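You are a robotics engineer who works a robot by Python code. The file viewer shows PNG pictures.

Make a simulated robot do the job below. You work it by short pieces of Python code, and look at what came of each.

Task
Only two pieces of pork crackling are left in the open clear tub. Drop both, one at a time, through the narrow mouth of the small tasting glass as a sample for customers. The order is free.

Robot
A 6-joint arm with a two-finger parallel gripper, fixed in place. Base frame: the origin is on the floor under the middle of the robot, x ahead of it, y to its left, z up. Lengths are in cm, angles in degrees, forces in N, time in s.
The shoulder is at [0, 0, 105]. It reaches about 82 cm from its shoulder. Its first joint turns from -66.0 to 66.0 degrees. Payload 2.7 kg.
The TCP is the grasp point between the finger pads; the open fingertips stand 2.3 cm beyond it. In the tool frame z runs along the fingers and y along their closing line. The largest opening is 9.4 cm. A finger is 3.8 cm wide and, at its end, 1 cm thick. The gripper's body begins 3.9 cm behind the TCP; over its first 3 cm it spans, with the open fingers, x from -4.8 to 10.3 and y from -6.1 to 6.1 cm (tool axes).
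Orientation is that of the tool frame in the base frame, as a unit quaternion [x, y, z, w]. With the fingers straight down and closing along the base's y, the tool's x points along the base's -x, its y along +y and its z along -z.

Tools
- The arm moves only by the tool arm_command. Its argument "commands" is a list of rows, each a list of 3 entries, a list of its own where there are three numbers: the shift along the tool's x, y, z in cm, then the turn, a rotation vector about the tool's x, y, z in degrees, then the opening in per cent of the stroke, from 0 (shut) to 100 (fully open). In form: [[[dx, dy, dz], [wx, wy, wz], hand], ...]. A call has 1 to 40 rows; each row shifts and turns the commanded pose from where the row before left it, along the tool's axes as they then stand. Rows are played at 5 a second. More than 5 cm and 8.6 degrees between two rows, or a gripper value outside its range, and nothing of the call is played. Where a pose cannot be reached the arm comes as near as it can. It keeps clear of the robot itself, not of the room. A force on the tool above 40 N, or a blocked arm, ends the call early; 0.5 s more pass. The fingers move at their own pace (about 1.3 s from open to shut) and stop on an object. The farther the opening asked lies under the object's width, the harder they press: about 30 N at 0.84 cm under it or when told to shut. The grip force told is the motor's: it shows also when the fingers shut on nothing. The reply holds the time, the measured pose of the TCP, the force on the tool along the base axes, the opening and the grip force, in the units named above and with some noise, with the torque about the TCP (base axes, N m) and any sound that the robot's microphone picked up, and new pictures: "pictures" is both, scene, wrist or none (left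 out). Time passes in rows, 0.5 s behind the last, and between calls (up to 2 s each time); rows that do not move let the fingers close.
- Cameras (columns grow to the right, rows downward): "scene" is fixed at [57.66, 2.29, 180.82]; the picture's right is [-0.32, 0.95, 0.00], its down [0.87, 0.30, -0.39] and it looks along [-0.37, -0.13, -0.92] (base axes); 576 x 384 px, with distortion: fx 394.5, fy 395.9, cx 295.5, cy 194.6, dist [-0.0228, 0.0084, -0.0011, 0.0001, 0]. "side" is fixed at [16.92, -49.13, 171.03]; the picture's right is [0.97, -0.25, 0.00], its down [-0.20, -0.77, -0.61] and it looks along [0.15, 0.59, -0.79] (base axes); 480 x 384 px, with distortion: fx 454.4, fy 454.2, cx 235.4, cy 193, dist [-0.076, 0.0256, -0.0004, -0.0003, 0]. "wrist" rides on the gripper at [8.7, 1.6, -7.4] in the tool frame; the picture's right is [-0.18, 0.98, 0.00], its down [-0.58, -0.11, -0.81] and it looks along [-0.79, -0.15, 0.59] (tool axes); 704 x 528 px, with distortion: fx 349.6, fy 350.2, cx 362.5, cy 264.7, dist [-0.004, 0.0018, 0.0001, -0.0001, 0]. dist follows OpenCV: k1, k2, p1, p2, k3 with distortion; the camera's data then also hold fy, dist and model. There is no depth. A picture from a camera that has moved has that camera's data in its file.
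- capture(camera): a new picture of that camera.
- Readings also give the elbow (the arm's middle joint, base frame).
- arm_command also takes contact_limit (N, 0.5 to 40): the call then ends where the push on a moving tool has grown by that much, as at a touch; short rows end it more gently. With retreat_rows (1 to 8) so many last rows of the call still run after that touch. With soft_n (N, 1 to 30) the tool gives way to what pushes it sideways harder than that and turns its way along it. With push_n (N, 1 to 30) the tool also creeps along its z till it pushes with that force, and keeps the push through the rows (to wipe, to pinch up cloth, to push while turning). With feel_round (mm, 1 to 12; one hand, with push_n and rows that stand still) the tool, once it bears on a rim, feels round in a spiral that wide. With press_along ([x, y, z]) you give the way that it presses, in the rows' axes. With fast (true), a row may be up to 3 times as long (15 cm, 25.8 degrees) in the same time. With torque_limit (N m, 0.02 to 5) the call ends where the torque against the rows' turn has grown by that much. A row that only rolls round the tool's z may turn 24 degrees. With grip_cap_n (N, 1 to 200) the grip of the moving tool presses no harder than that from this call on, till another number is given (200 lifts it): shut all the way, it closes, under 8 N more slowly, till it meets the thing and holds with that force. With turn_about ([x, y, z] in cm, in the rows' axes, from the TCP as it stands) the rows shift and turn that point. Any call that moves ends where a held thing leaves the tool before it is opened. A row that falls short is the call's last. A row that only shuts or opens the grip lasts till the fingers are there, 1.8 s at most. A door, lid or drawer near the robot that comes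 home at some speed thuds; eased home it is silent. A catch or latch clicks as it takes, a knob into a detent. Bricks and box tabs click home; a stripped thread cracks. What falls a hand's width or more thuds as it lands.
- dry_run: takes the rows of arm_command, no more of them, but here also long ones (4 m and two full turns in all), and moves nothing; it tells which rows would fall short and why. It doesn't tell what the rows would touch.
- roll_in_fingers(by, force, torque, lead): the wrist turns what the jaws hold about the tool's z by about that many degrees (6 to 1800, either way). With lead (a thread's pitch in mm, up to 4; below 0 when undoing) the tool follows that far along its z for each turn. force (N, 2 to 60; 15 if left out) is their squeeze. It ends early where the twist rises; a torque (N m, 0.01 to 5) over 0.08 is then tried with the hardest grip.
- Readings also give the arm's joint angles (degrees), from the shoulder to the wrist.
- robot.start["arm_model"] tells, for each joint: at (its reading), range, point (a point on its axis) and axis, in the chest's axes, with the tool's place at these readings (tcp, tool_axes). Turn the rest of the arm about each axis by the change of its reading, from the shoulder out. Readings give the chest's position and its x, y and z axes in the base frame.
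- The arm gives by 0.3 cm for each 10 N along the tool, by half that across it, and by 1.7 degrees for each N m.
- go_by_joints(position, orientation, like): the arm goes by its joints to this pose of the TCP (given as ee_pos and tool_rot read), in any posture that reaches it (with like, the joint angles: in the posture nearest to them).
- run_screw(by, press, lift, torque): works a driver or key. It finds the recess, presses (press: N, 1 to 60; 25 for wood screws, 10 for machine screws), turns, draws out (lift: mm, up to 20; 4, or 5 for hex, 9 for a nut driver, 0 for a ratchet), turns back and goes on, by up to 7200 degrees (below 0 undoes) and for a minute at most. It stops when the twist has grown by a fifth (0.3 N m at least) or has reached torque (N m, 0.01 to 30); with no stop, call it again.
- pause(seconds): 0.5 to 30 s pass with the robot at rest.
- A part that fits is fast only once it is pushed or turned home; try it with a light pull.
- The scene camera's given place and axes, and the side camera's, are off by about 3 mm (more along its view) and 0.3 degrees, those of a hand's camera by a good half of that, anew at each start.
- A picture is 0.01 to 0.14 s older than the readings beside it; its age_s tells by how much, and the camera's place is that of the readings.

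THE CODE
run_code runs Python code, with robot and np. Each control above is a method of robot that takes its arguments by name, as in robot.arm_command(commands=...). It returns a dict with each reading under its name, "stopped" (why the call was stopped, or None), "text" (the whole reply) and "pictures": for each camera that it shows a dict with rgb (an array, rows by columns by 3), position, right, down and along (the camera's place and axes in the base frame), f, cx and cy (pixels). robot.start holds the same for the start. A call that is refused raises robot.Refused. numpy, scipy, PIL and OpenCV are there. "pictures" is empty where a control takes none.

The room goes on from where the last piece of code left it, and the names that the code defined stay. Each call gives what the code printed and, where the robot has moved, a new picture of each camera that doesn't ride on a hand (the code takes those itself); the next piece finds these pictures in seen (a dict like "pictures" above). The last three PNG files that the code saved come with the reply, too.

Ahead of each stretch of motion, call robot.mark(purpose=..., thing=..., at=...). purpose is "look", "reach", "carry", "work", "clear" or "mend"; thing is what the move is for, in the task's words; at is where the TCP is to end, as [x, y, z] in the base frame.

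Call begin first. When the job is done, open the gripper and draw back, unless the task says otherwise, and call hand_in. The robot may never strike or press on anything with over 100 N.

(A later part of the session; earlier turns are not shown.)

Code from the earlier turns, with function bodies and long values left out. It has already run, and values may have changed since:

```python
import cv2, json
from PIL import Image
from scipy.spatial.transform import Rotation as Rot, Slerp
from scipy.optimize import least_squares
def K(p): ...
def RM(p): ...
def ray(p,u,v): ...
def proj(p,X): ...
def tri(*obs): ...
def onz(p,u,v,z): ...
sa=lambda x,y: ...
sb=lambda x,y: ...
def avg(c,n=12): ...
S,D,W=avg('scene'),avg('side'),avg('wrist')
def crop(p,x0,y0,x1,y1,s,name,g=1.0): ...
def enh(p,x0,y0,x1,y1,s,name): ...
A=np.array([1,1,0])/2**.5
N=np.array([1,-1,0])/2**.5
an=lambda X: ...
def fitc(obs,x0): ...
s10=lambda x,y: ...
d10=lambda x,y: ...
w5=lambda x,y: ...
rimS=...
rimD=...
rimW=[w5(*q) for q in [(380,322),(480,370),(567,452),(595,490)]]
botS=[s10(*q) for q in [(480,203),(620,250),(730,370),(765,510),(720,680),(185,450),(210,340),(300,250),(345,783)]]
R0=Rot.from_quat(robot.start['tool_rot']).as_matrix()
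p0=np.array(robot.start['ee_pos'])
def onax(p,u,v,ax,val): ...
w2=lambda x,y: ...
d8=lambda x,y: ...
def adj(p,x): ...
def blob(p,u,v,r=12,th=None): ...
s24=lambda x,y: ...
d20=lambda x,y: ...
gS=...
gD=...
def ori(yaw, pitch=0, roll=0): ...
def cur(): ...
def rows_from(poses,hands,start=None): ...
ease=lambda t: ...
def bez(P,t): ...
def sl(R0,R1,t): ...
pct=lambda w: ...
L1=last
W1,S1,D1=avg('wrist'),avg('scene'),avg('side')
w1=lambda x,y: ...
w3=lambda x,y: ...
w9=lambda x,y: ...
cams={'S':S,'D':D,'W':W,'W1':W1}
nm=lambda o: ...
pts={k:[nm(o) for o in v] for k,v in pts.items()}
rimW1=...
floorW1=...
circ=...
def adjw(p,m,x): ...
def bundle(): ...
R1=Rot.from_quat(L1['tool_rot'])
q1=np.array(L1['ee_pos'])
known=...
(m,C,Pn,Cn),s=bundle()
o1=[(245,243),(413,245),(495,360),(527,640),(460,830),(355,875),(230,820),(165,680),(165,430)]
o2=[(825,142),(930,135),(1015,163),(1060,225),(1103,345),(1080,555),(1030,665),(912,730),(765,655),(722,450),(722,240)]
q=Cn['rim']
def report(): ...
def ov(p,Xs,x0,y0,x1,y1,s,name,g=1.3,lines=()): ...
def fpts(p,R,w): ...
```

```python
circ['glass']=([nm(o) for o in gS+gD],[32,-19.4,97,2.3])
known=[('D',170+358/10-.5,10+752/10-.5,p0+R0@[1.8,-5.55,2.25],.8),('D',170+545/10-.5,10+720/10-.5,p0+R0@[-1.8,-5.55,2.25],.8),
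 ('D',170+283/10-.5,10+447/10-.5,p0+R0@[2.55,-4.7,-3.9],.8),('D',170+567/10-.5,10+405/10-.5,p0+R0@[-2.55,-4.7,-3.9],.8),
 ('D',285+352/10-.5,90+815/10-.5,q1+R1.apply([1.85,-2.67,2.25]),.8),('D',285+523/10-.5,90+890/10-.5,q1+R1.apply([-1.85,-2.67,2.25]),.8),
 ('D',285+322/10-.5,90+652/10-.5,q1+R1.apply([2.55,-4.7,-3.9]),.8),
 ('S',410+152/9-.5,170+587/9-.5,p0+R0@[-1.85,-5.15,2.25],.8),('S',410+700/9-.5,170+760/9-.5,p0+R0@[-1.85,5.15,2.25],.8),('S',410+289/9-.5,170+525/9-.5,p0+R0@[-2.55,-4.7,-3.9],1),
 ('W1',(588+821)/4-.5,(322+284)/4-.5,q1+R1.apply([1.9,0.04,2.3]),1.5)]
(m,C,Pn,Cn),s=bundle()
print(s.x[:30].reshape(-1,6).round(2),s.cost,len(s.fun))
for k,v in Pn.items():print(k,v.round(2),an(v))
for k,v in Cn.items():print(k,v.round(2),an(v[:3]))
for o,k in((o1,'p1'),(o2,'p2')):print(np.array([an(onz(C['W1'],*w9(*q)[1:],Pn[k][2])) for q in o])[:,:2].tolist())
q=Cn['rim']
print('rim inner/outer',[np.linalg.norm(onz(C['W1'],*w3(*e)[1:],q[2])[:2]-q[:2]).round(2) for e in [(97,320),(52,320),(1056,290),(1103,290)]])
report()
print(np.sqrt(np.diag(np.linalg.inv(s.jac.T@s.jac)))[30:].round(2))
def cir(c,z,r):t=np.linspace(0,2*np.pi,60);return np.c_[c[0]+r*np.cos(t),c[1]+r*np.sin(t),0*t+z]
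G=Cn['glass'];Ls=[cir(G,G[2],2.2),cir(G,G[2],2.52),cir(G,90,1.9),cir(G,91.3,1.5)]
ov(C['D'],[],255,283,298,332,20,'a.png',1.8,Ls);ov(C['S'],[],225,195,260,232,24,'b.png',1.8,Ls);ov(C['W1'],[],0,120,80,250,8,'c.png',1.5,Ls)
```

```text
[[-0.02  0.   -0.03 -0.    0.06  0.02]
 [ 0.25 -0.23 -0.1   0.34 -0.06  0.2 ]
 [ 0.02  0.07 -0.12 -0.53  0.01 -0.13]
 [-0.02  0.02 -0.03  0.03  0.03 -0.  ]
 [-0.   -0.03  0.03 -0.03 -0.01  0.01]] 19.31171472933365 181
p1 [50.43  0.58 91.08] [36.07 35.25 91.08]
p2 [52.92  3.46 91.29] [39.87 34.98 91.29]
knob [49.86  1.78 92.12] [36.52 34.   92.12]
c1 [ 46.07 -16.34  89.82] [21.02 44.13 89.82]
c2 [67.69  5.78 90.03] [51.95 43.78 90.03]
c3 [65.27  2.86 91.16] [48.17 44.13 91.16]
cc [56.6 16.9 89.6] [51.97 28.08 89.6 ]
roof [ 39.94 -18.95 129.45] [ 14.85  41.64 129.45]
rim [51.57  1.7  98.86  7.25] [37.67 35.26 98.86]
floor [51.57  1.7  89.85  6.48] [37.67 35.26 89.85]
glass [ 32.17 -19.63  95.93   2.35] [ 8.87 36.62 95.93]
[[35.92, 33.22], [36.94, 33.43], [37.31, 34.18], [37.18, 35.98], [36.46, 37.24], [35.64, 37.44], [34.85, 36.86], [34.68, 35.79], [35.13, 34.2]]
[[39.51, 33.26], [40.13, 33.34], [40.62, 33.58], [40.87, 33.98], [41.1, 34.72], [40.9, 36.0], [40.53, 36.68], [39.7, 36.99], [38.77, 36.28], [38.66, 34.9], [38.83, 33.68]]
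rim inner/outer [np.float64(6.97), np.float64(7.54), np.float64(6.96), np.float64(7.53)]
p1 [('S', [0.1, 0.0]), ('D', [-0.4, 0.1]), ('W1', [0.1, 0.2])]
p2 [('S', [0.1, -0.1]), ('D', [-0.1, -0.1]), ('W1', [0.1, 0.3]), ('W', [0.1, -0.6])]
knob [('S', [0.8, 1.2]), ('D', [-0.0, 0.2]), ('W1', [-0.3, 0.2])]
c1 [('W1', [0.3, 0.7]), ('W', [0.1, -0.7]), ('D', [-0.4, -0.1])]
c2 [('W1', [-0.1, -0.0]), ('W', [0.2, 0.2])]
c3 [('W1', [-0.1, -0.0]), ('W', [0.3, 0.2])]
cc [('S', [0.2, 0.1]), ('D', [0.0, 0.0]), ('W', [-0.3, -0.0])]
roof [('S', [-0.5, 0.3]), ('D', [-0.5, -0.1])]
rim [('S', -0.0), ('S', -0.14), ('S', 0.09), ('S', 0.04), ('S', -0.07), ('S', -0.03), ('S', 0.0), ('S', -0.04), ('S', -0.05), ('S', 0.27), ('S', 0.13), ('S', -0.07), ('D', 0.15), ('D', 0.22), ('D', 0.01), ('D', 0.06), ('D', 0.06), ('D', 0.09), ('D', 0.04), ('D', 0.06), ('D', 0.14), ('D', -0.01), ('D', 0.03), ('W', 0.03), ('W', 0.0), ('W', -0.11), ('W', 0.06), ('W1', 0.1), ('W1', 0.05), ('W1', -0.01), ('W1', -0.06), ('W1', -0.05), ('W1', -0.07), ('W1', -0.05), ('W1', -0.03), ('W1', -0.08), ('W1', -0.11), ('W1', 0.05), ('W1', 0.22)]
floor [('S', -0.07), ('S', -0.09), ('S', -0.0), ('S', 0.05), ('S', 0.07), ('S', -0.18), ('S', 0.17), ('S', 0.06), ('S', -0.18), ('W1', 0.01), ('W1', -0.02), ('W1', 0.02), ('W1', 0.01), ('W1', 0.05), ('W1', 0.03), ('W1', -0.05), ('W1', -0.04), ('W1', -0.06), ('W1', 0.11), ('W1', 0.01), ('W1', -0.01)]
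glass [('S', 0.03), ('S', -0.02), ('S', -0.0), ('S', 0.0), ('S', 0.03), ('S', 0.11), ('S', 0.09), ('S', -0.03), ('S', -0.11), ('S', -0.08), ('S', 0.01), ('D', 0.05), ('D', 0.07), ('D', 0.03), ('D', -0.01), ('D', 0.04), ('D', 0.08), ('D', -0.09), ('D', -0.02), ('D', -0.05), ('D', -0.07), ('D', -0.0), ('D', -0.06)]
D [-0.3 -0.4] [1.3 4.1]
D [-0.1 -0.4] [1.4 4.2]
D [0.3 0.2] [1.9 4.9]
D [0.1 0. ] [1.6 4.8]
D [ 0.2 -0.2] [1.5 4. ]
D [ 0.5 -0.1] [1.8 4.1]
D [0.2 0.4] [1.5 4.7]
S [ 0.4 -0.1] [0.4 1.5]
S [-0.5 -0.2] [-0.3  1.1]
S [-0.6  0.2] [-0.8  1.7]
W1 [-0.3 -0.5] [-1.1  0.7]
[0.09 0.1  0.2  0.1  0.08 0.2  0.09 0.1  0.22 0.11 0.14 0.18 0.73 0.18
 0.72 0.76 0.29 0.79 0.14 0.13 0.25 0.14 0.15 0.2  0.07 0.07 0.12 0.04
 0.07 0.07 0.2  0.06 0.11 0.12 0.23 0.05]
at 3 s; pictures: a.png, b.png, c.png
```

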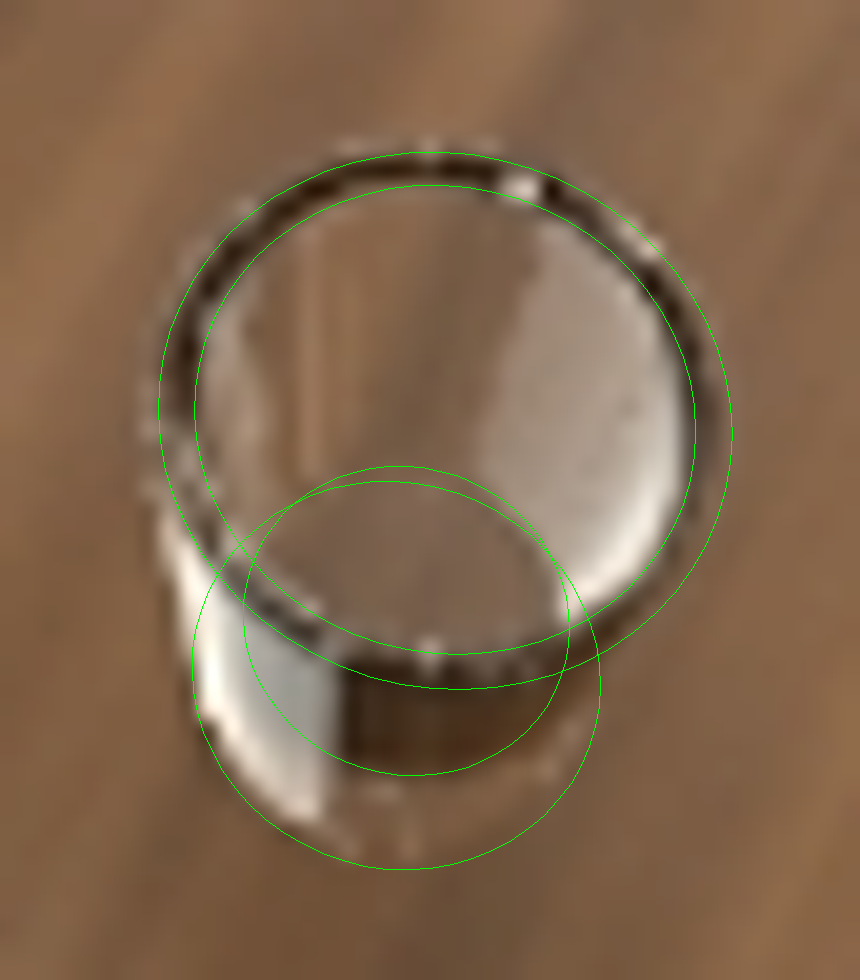

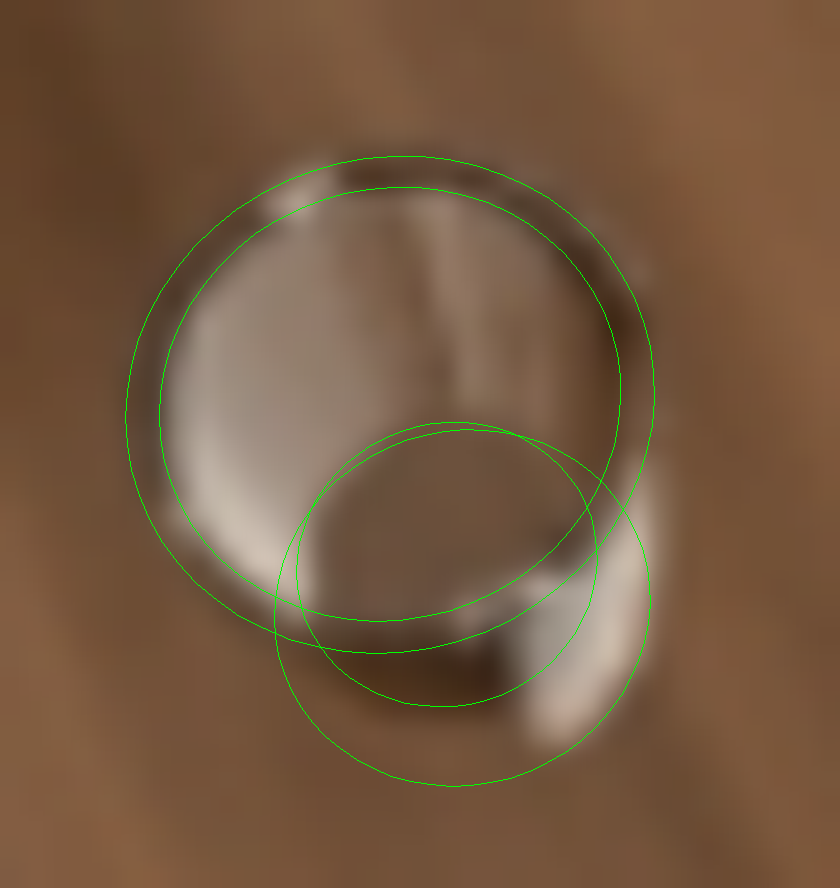

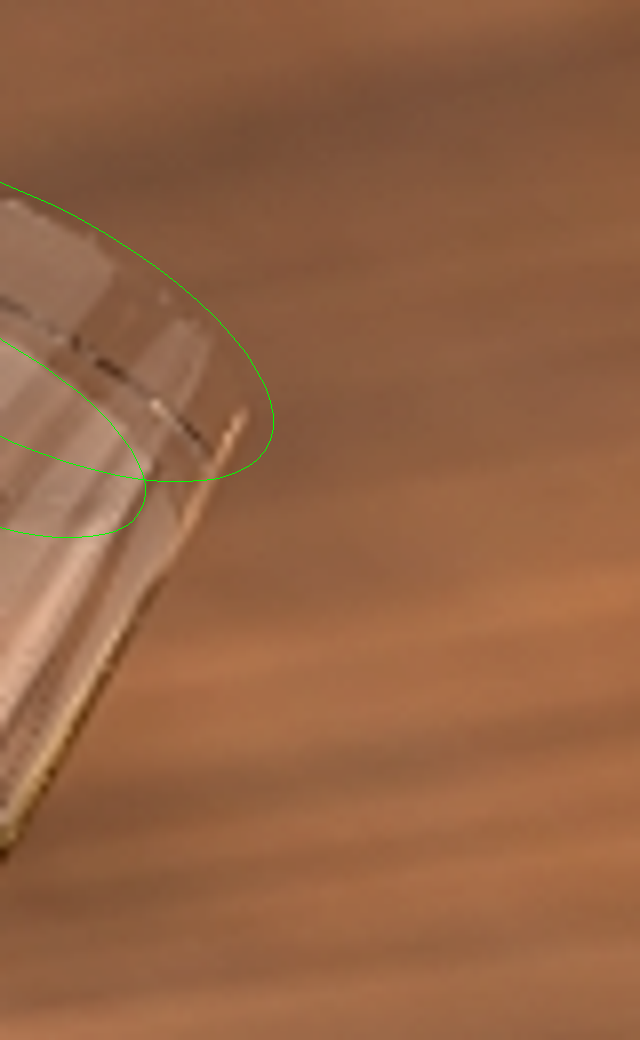

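```python
AM=robot.start['arm_model']
def fk(q):
    Rr=Rot.identity();t=np.zeros(3);Ps=[]
    for a,pt,ax,qq in zip(AM['at'],AM['point'],AM['axis'],q):
        Ps.append(Rr.apply(pt)+t+[0,0,105]);r=Rot.from_rotvec(np.array(ax)*np.radians(qq-a));t=t+Rr.apply(np.array(pt)-r.apply(pt));Rr=Rr*r
    return Rr.apply(AM['tcp'])+t+[0,0,105],Rr*Rot.from_matrix(np.array(AM['tool_axes']).T),Ps
def ik(p,R,q0):
    def f(q):
        a,b,_=fk(q);return np.r_[a-p,np.degrees((b.inv()*R).as_rotvec())*.3,(q-q0)*1e-4]
    return least_squares(f,np.array(q0,float)).x
G=Cn['glass'][:3].copy()
for yaw in(-31,-49,-60,-75,-90):
  for pit in (30,45,-40):
    R=ori(yaw,pit);p=G+[0,0,2]-R.apply([0,0,1.7]);q=ik(p,R,[30,0,0,100,0,50,80]);print(yaw,pit,q.round(0),'wrist',an(fk(q)[2][5]),'cam',an(p+R.apply([10,1.6,-8])))
def box(x,y,z,n=5): return np.array([[a,b,c] for a in np.linspace(*x,n) for b in np.linspace(*y,n) for c in np.linspace(*z,n)])
def parts(w): return {'body':box((-2.55,2.55),(-4.75,4.75),(-9,-3.9),9),'box':box((-4.8,-2.5),(-2.3,2.3),(-9,-5.2),7),'cam':box((7.8,11.4),(0,3.3),(-10,-6.4),7),
  'fing':np.r_[box((-1.9,1.9),(w/2,w/2+.95),(0,2.3)),box((-1.9,1.9),(-w/2-.95,-w/2),(0,2.3))]}
TUB=Cn['rim'][:3].copy();TUB[2]=99.0
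def tubclear(p,R,w):
    o={}
    for k,v in parts(w).items():
        X=p+R.apply(v);r=np.linalg.norm(X[:,:2]-TUB[:2],axis=1);z=np.minimum(X[:,2],TUB[2]);ri=6.48+(z-90)/9*.49
        dr=np.maximum(ri-r,r-ri-.6);dz=X[:,2]-z
        o[k]=round(float(np.where(dz>0,np.hypot(np.maximum(dr,0),dz),dr).min()),2)
    o['low']=round(float((p+R.apply(parts(w)['fing']))[:,2].min()),2)
    return o
fan=lambda a,n,z:a*A+n*N+np.array([0,0,z])
P2=fan(39.87,35.0,91.3);P1=fan(36.05,35.25,91.2)
for roll in(6,8,10,12):
    R=ori(-50,0,roll);p=P2-R.apply([0.1,0,1.75]);print('p2',roll,tubclear(p,R,2.9),an(p))
for roll in(0,-3,-5,-7):
    R=ori(-55,0,roll);p=P1-R.apply([0.2,0,1.7]);print('p1',roll,tubclear(p,R,3.6),an(p))
```

```text
-31 30 [ 23.   3.  -0. 140. -30.   8.  37.] wrist [  6.58  27.45 114.3 ] cam [  7.15  23.13 101.33]
-31 45 [ 23.   3.   0. 139.  40.  -9. -34.] wrist [  5.63  23.66 111.29] cam [ 7.05 22.72 97.72]
-31 -40 [26. 38. -0. 87.  3. 95.  4.] wrist [ 11.81  48.41 112.41] cam [ 10.07  34.85 111.79]
-49 30 [ 21.   4.   0. 142. -63.  15.  86.] wrist [  9.53  27.19 114.29] cam [ 11.41  23.26 101.33]
-49 45 [  31.    3.    0.  149. -140.   20.  155.] wrist [  9.8   23.28 111.29] cam [11.43 22.84 97.72]
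-49 -40 [30. 37. -0. 87. 12. 94. 16.] wrist [  8.02  48.74 112.41] cam [ 10.56  35.31 111.79]
-60 30 [ 18.   5.  -0. 140. -61.  22.  97.] wrist [ 11.32  27.49 114.29] cam [ 13.91  23.99 101.33]
-60 45 [  21.    5.   -0.  148. -112.   28.  144.] wrist [ 12.33  23.71 111.29] cam [14.02 23.58 97.72]
-60 -40 [33. 36.  0. 88. 17. 93. 22.] wrist [  5.73  48.36 112.41] cam [ 10.78  35.66 111.79]
-75 30 [ 14.   8.  -0. 136. -55.  32. 107.] wrist [ 13.6   28.43 114.29] cam [ 17.01  25.72 101.33]
-75 45 [ 13.   9.  -0. 143. -87.  39. 139.] wrist [ 15.55  25.04 111.29] cam [17.22 25.36 97.72]
-75 -40 [36. 34.  0. 91. 24. 89. 31.] wrist [  2.8   47.14 112.41] cam [ 10.97  36.19 111.79]
-90 30 [ 12.  11.   0. 131. -48.  41. 116.] wrist [ 15.56  29.94 114.29] cam [ 19.55  28.2  101.33]
-90 45 [  8.  14.   0. 136. -69.  49. 139.] wrist [ 18.32  27.17 111.29] cam [19.85 27.91 97.72]
-90 -40 [39. 31.  0. 95. 30. 83. 39.] wrist [  0.28  45.22 112.41] cam [ 11.01  36.75 111.79]
p2 6 {'body': -0.05, 'box': 1.13, 'cam': 0.8, 'fing': 1.4, 'low': 90.5} [39.68 35.08 93.04]
p2 8 {'body': 0.15, 'box': 1.3, 'cam': 0.74, 'fing': 1.4, 'low': 90.42} [39.62 35.08 93.03]
p2 10 {'body': 0.36, 'box': 1.45, 'cam': 0.7, 'fing': 1.4, 'low': 90.34} [39.56 35.07 93.02]
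p2 12 {'body': 0.56, 'box': 1.6, 'cam': 0.65, 'fing': 1.4, 'low': 90.26} [39.5  35.07 93.01]
p1 0 {'body': -0.18, 'box': 0.36, 'cam': 0.3, 'fing': 1.56, 'low': 90.6} [36.02 35.45 92.9 ]
p1 -3 {'body': 0.1, 'box': 0.58, 'cam': 0.13, 'fing': 1.54, 'low': 90.46} [36.1  35.46 92.9 ]
p1 -5 {'body': 0.29, 'box': 0.72, 'cam': 0.03, 'fing': 1.54, 'low': 90.36} [36.16 35.47 92.89]
p1 -7 {'body': 0.49, 'box': 0.85, 'cam': -0.07, 'fing': 1.53, 'low': 90.27} [36.22 35.48 92.89]
at 3 s; pictures: none, as the robot has not moved
```

```python
cr,cd,ca=np.array([-.18,.98,0]),np.array([-.58,-.11,-.81]),np.array([-.79,-.15,.59])
camb=np.array([8.7,1.6,-7.4])+box((-1.3,1.3),(-1.3,1.3),(-2.6,0),7)@np.array([cr,cd,ca])
_parts=parts
def parts(w):
    d=_parts(w);d['cam']=camb;return d
Rg=ori(-49,0,10.5);pg=P2-Rg.apply([0.1,0,1.72]);print(tubclear(pg,Rg,2.85),pg)
pre=pg-Rg.apply([0,0,3.4])
p,R=cur();n=9
poses=[(bez([p,pre-Rg.apply([0,0,3.5]),pre],ease(i/n)),sl(R,Rg,ease(i/(n-1)))) for i in range(1,n+1)]
rows=rows_from(poses,[pct(2.9)]*n)
print(robot.dry_run(commands=rows)['text'])
robot.mark(purpose='reach',thing='first piece of pork crackling',at=pg.round(1).tolist())
last=robot.arm_command(commands=rows);print(last['text'],pre,Rg.as_quat())
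L2=last;W2,D2=avg('wrist'),avg('side')
print({k:v for k,v in W2.items() if k!='rgb'})
crop(W2,0,0,704,528,2,'a.png');crop(W2,240,50,480,230,6,'b.png');crop(D2,285,125,385,235,10,'c.png',1.3)
```

```text
{'body': 0.41, 'box': 1.45, 'cam': 2.17, 'fing': 1.42, 'low': 90.3} [52.77013059  3.16250058 92.99119844]
every row is in reach
time: 5.5
ee_pos: [52.19, 2.91, 96.48]
tool_rot: [0.412, 0.906, 0.084, 0.041]
contact_force: [0.8, 0.2, 0.1]
wrist_torque: [0.0, 0.02, -0.03]
width: 2.93
grip_force: 0.1
joint angles: [-6.5, 37.1, 0.0, 85.8, 7.9, 48.5, 50.5]
elbow: [21.33, 2.51, 128.73]
joints allow a turn about the tool's z of: [120.0, -220.0]
chest position: [-0.12, -0.0, 105.03]
chest axes: [[1.0, 0.0, 0.0], [0.0, 1.0, 0.0], [0.0, 0.0, 1.0]] [52.30251194  2.75600589 96.33426513] [0.41295357 0.90614392 0.08326293 0.0379451 ]
{'position': array([ 46.64,   9.56, 104.13]), 'right': array([0.8489, 0.4958, 0.1831]), 'down': array([ 0.1868, -0.6056,  0.7735]), 'along': array([ 0.4944, -0.6224, -0.6068]), 'f': 349.6, 'cx': 362.5, 'cy': 264.7, 'fy': 350.2, 'dist': array([-0.004 ,  0.0018,  0.0001, -0.0001,  0.    ]), 'model': 'radial', 'age_s': 0.05}
at 5 s; pictures: scene, side, a.png, b.png, c.png
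```

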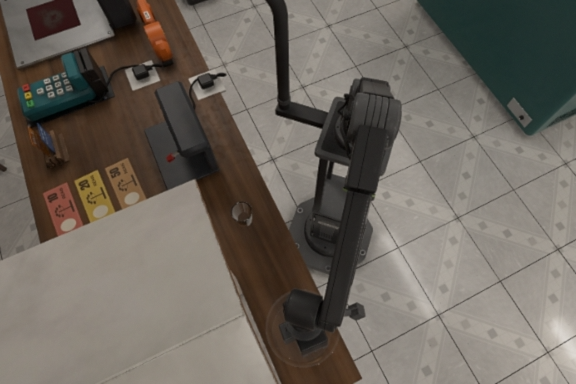

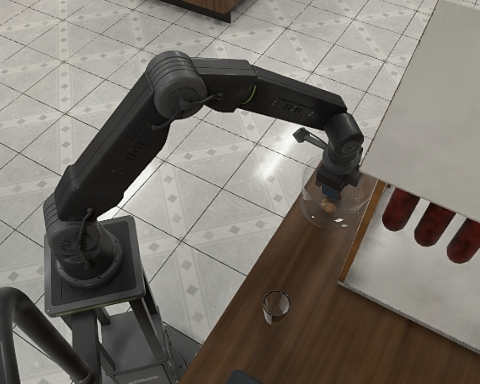

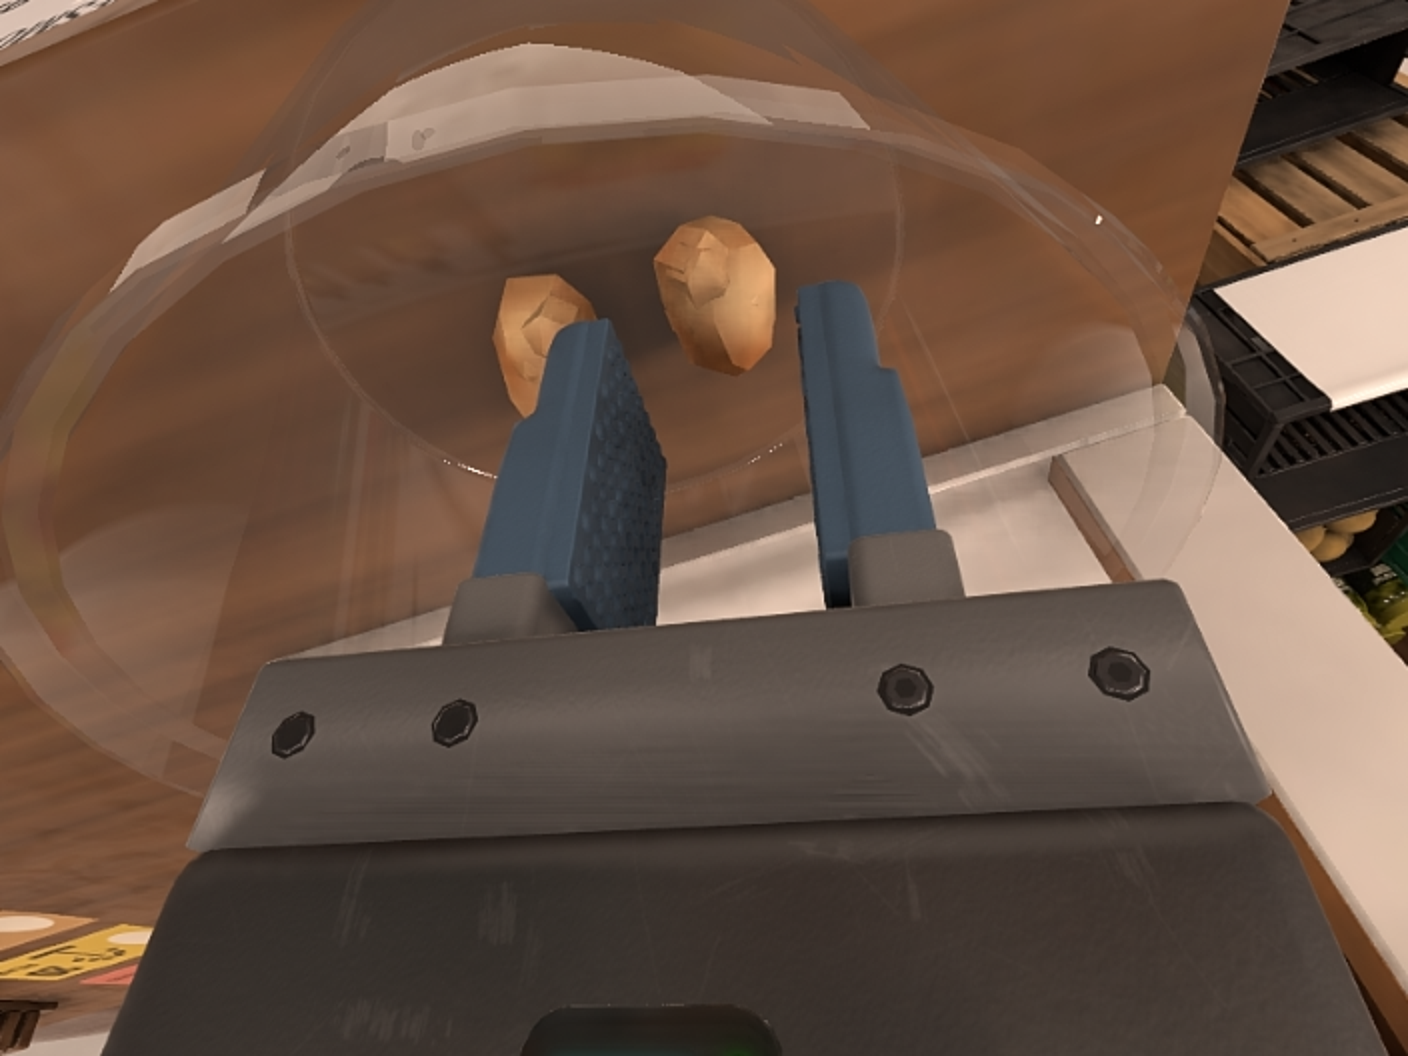

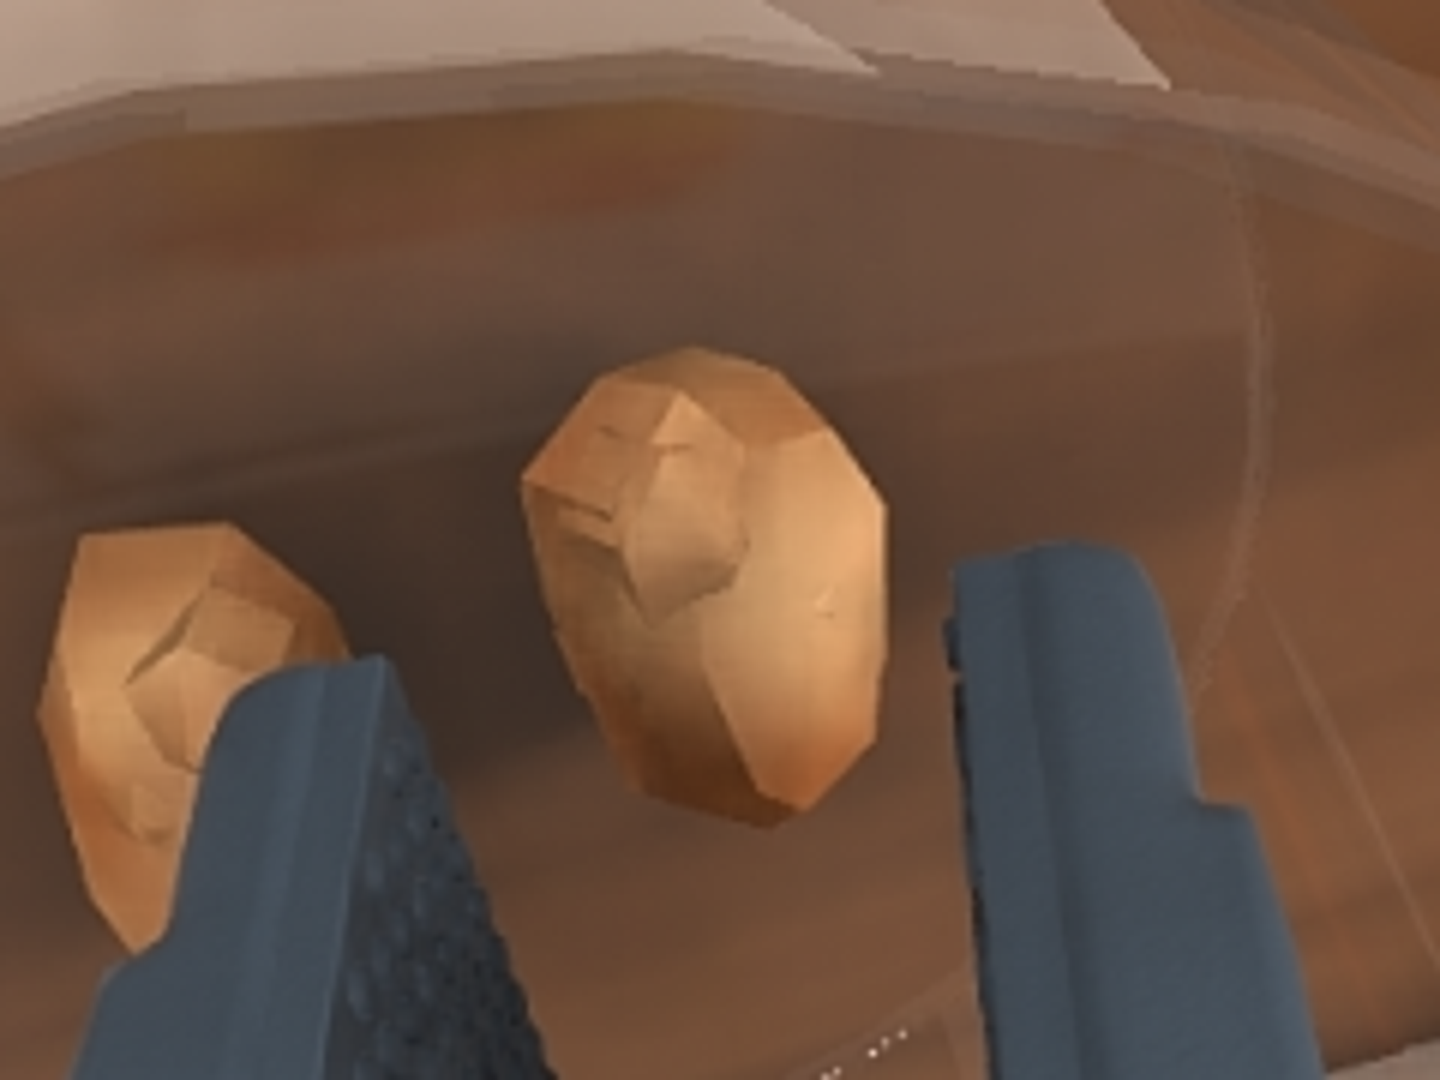

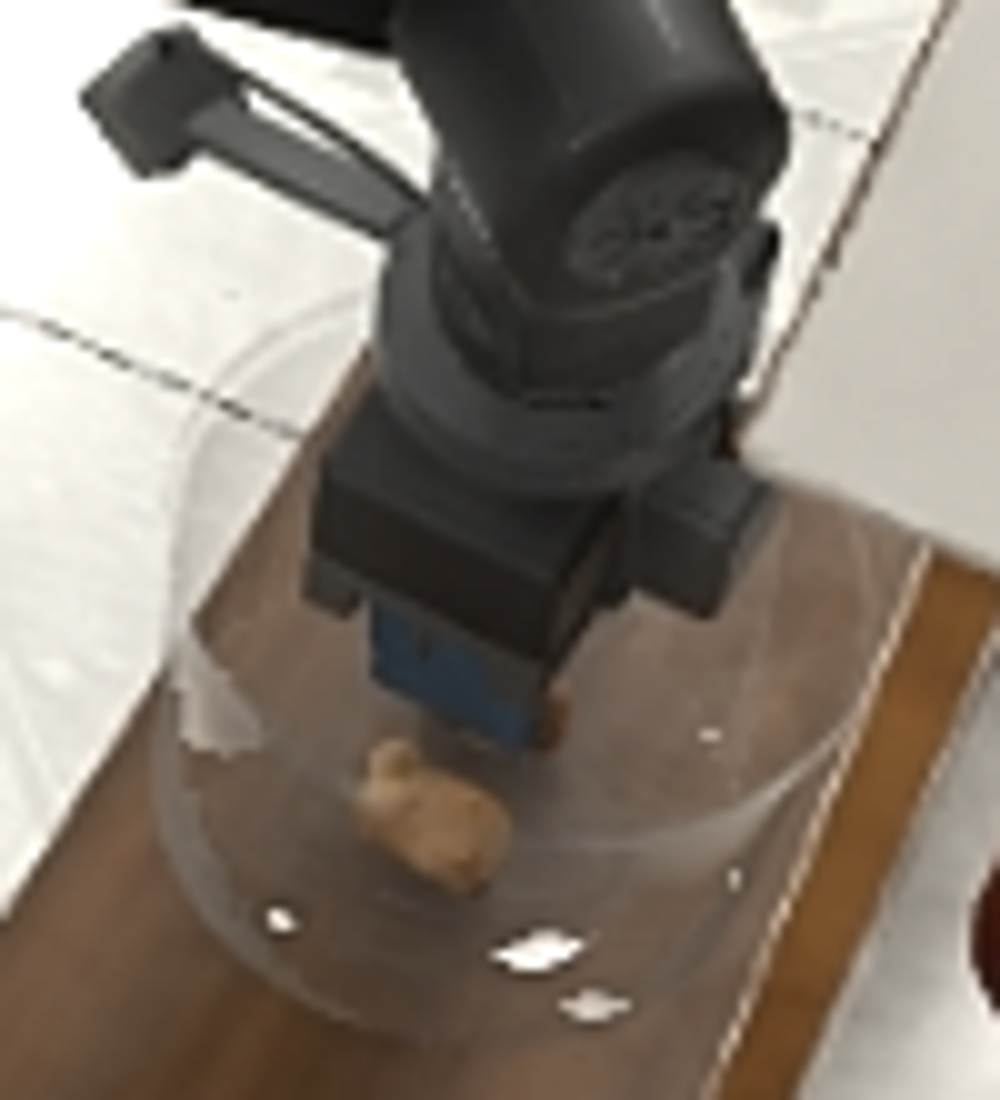

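```python
for i in range(3):
    r=robot.capture(camera='wrist');print(r.get('ee_pos'),r['pictures']['wrist']['position'])
for L,Wk in((robot.start,W),(L1,W1),(L2,W2)):
    R=Rot.from_quat(L['tool_rot']);print(R.inv().apply(Wk['position']-L['ee_pos']).round(2),fk(L['joint angles'])[0].round(2),L['ee_pos'])
cams['W2']=W2
v2=lambda x,y:('W2',x/2-.5,y/2-.5);v6=lambda x,y:('W2',240+x/6-.5,50+y/6-.5)
pts['p2'].append(v6(715,585));pts['c2'].append(v2(1164,384));pts['c3'].append(v2(1058,455))
pts['k2a']=[w9(910,152),v6(680,393)];pts['k2b']=[w9(828,412),v6(645,622)];pts['dot']=[w9(1020,445),v6(825,603)];pts['v2l']=[w9(722,240),v6(520,482)];pts['v2r']=[w9(1057,223),v6(833,430)]
pts['v1a']=[w9(245,243),v6(79,535)];pts['v1b']=[w9(413,245),v6(230,521)];pts['k1']=[w9(277,390),v6(126,686)];pts['v1l']=[w9(165,430),v6(38,712)];pts['v2e']=[w9(955,695),v6(795,812)]
circ['floor'][0].extend([v2(*q) for q in[(288,250),(325,355),(390,420),(465,467),(760,459),(900,240),(897,280)]])
circ['rim'][0].extend([v2(*q) for q in[(700,128),(500,145),(300,220),(900,150),(1098,219),(35,500),(60,625),(1180,400)]])
R2=Rot.from_quat(L2['tool_rot']);q2=np.array(L2['ee_pos'])
(m,C,Pn,Cn),s=bundle()
print(s.x[:36].reshape(-1,6).round(2),s.cost,len(s.fun))
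for k,v in Pn.items():print(k,v.round(2),an(v),R2.inv().apply(v-q2).round(2))
for k,v in Cn.items():print(k,v.round(2),an(v[:3]))
def tcp_from_cam(c,R): return c['position']-R.apply([8.7,1.6,-7.4])
print(tcp_from_cam(C['W2'],R2))
for e in [(385,655),(955,563)]:
    o,d=ray(C['W2'],*v6(*e)[1:]);o=R2.inv().apply(o-q2);d=R2.inv().apply(d);print((o+d*(1.9-o[0])/d[0]).round(2))
q=Cn['rim'];f_=Cn['floor']
ov(C['W2'],fpts(q2,R2,2.93),0,0,704,400,2,'a.png',1.2,[cir(q,q[2],6.97),cir(q,q[2],7.54),cir(f_,f_[2],f_[3])])
```

```text
None [ 46.64   9.56 104.13]
None [ 46.64   9.56 104.13]
None [ 46.64   9.56 104.13]
[ 8.72  1.65 -7.61] [ 29.91  22.3  118.34] [29.95, 22.31, 118.38]
[ 8.72  1.69 -7.43] [ 50.47   2.56 104.92] [50.49, 2.5, 104.92]
[ 8.62  1.61 -7.53] [52.24  2.88 96.34] [52.19, 2.91, 96.48]
[[ 0.01 -0.08 -0.   -0.09  0.01 -0.  ]
 [ 0.25 -0.2  -0.17  0.32 -0.03  0.21]
 [ 0.03  0.1  -0.15 -0.53  0.01 -0.13]
 [-0.02  0.01 -0.02  0.02  0.02 -0.01]
 [-0.02 -0.04  0.11 -0.09 -0.01  0.01]
 [ 0.04  0.03 -0.07  0.02 -0.    0.01]] 28.534292077564075 248
p1 [50.41  0.57 91.15] [36.05 35.24 91.15] [-0.57 -3.82  4.7 ]
p2 [52.89  3.44 91.31] [39.83 34.97 91.31] [-0.03 -0.11  5.24]
knob [49.85  1.77 92.17] [36.5  34.   92.17] [ 0.7  -3.27  3.76]
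c1 [ 46.05 -16.34  89.89] [21.01 44.11 89.89] [-10.44 -18.21   3.31]
c2 [67.49  5.77 90.25] [51.8  43.64 90.25] [-7.86 12.01  8.65]
c3 [65.08  2.9  91.38] [48.07 43.97 91.38] [-8.45  8.59  6.86]
cc [56.57 16.87 89.65] [51.93 28.07 89.65] [ 7.69 10.99  8.99]
roof [ 39.94 -18.92 129.43] [ 14.87  41.62 129.43] [ -8.58 -17.04 -36.72]
k2a [51.76  4.75 91.78] [39.96 33.24 91.78] [ 1.7  -0.    4.77]
k2b [52.1   3.5  92.28] [39.32 34.37 92.28] [ 0.52 -0.47  4.18]
dot [53.37  3.89 91.85] [40.49 34.99 91.85] [-0.01  0.65  4.83]
v2l [51.22  3.67 91.48] [38.81 33.62 91.48] [ 1.24 -1.16  4.86]
v2r [52.69  5.01 91.95] [40.8  33.71 91.95] [1.28 0.88 4.77]
v1a [48.96  1.71 90.67] [35.83 33.41 90.67] [ 1.25 -4.25  5.11]
v1b [49.75  2.43 91.06] [36.9  33.45 91.06] [ 1.27 -3.13  4.92]
k1 [49.3   1.64 92.09] [36.02 33.7  92.09] [ 0.97 -3.78  3.75]
v1l [48.97  0.76 91.4 ] [35.16 34.09 91.4 ] [ 0.52 -4.72  4.27]
v2e [53.85  2.58 92.31] [39.9  36.26 92.31] [-1.32  0.24  4.29]
rim [51.55  1.73 98.87  7.23] [37.67 35.22 98.87]
floor [51.54  1.73 90.11  6.44] [37.67 35.22 90.11]
glass [ 32.16 -19.6   95.95   2.35] [ 8.88 36.6  95.95]
[52.26789     2.93769718 96.47948147]
[ 1.9  -1.58  2.31]
[1.9  1.57 2.31]
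at 5 s; pictures: a.png
```

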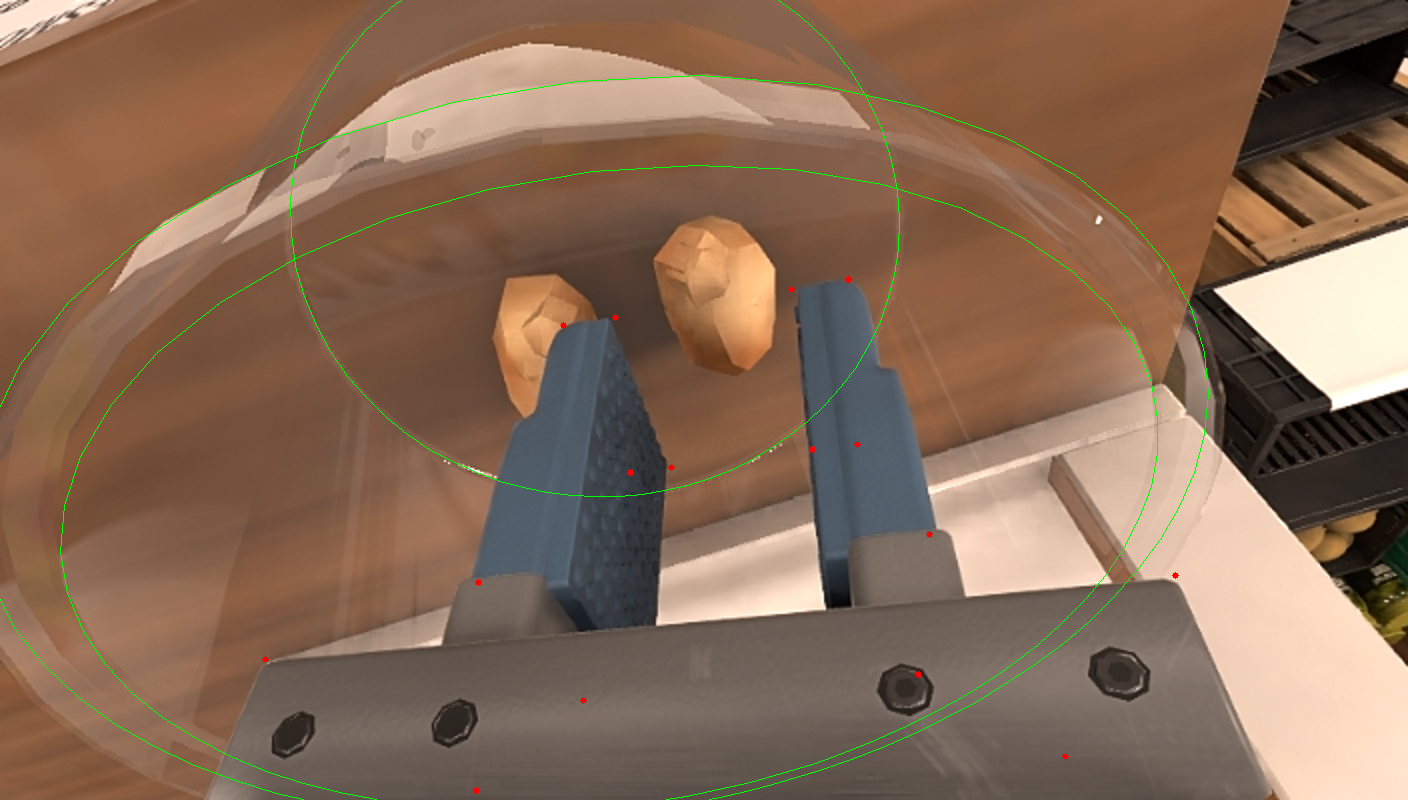

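```python
h=pct(2.9)
rows=[[[-0.02,0,dz],[0,0,0],h] for dz in (0.5,0.5,0.5,0.5,0.5,0.45,0.3,0.17)]
rows=[[[-0.01,0,r[0][2]],r[1],h] for r in rows]
last=robot.arm_command(commands=rows,contact_limit=4,grip_cap_n=8);print(last['text'])
if not last['stopped']:
    W3a=avg('wrist',4)
    last=robot.arm_command(commands=[[[0,0,0],[0,0,0],0]],grip_cap_n=8);print(last['text'])
L3=last;W3=avg('wrist')
crop(W3,0,0,704,528,2,'a.png')
```

```text
time: 7.9
ee_pos: [52.72, 3.27, 93.16]
tool_rot: [0.412, 0.906, 0.084, 0.041]
contact_force: [0.5, 0.0, 1.6]
wrist_torque: [0.01, 0.05, -0.01]
width: 2.95
grip_force: 0.1
joint angles: [-6.8, 40.9, 0.0, 85.5, 8.3, 45.0, 50.2]
elbow: [22.6, 2.97, 127.35]
joints allow a turn about the tool's z of: [120.0, -220.0]
chest position: [-0.12, -0.0, 105.03]
chest axes: [[1.0, 0.0, 0.0], [0.0, 1.0, 0.0], [0.0, 0.0, 1.0]]
stopped in row 8: the force on the tool changed by as much as was asked; the commanded pose now lies on the row's line, as far along as the tool got
at 8 s; pictures: scene, side, a.png
```

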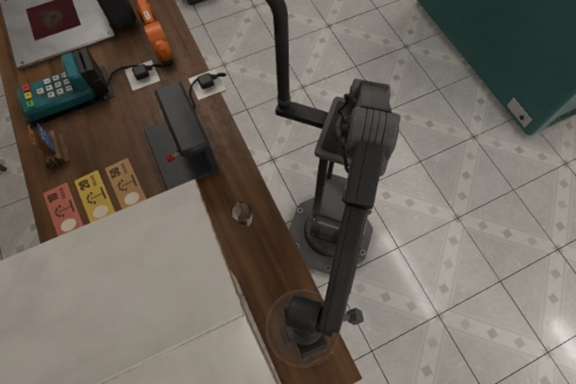

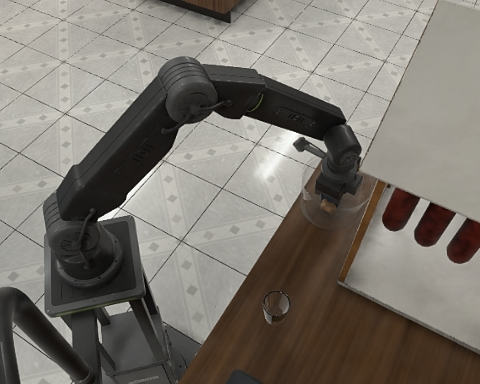

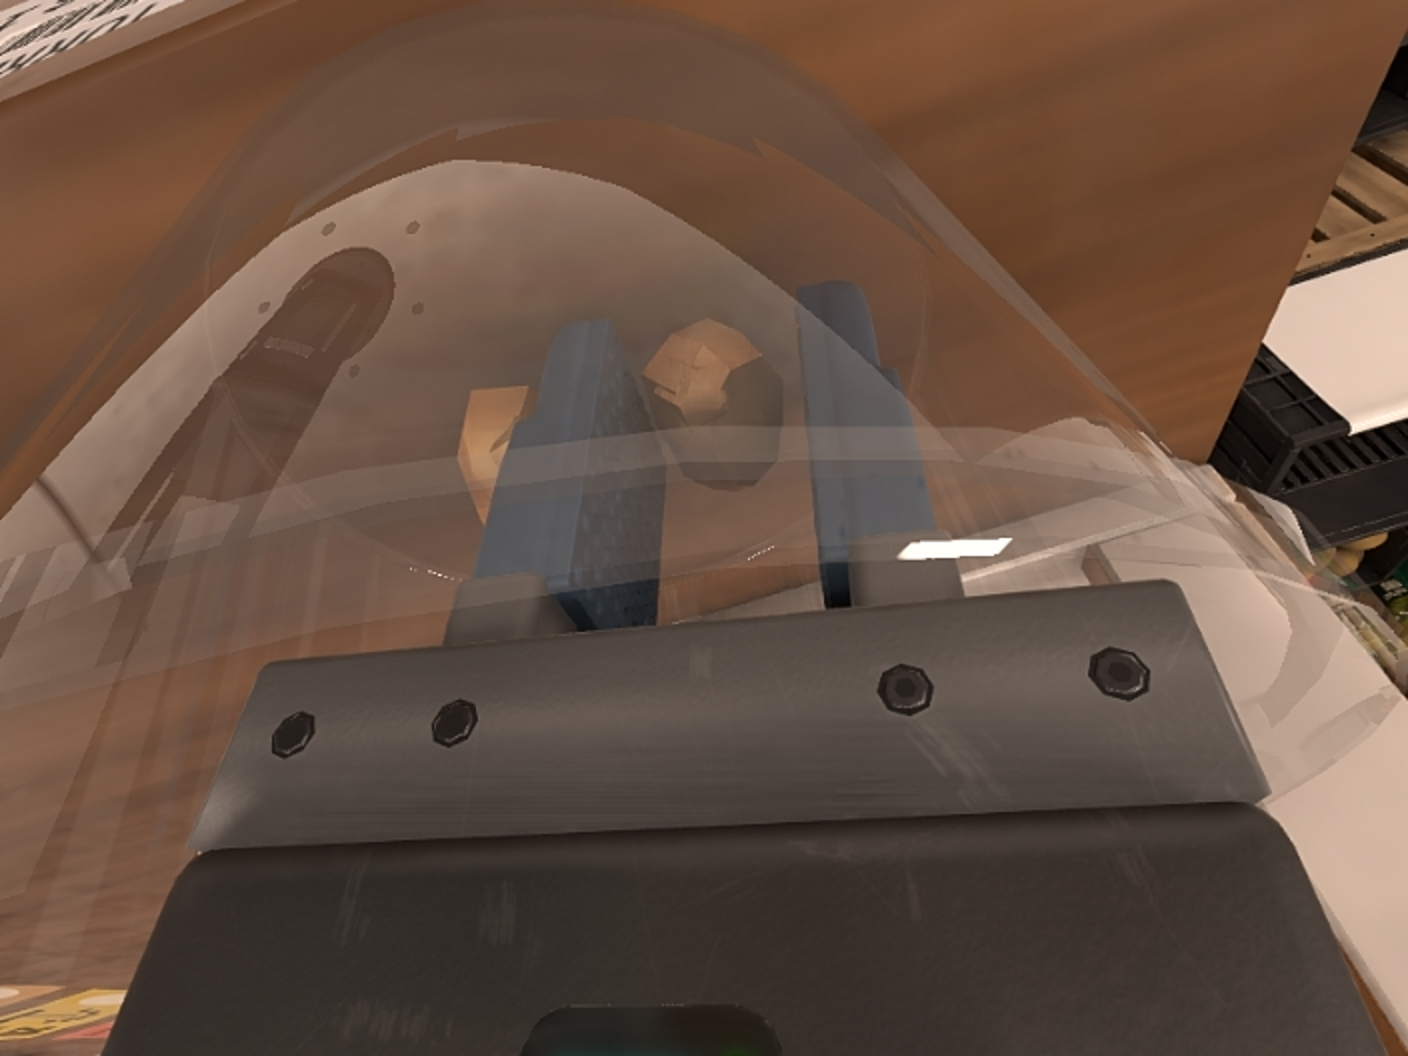

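```python
last=robot.arm_command(commands=[[[0,0,0],[0,0,0],0]],grip_cap_n=8);print(last['text'])
L4=last;W4=avg('wrist')
a=crop(W3,220,120,460,320,3,'a.png',1.3);b=crop(W4,220,120,460,320,3,'a.png',1.3)
Image.fromarray(np.hstack([a,b])).save('a.png')
```

```text
time: 9.3
ee_pos: [52.71, 3.26, 93.15]
tool_rot: [0.412, 0.906, 0.083, 0.039]
contact_force: [-0.3, -0.3, 0.7]
mean force: [-0.01, 0.06, 0.06]
wrist_torque: [-0.01, 0.0, 0.0]
width: 1.74
grip_force: 6.7
joint angles: [-6.8, 40.9, 0.0, 85.5, 8.3, 45.0, 50.2]
elbow: [22.6, 2.97, 127.35]
joints allow a turn about the tool's z of: [120.0, -220.0]
chest position: [-0.12, -0.0, 105.03]
chest axes: [[1.0, 0.0, 0.0], [0.0, 1.0, 0.0], [0.0, 0.0, 1.0]]
at 9 s; pictures: scene, side, a.png
```

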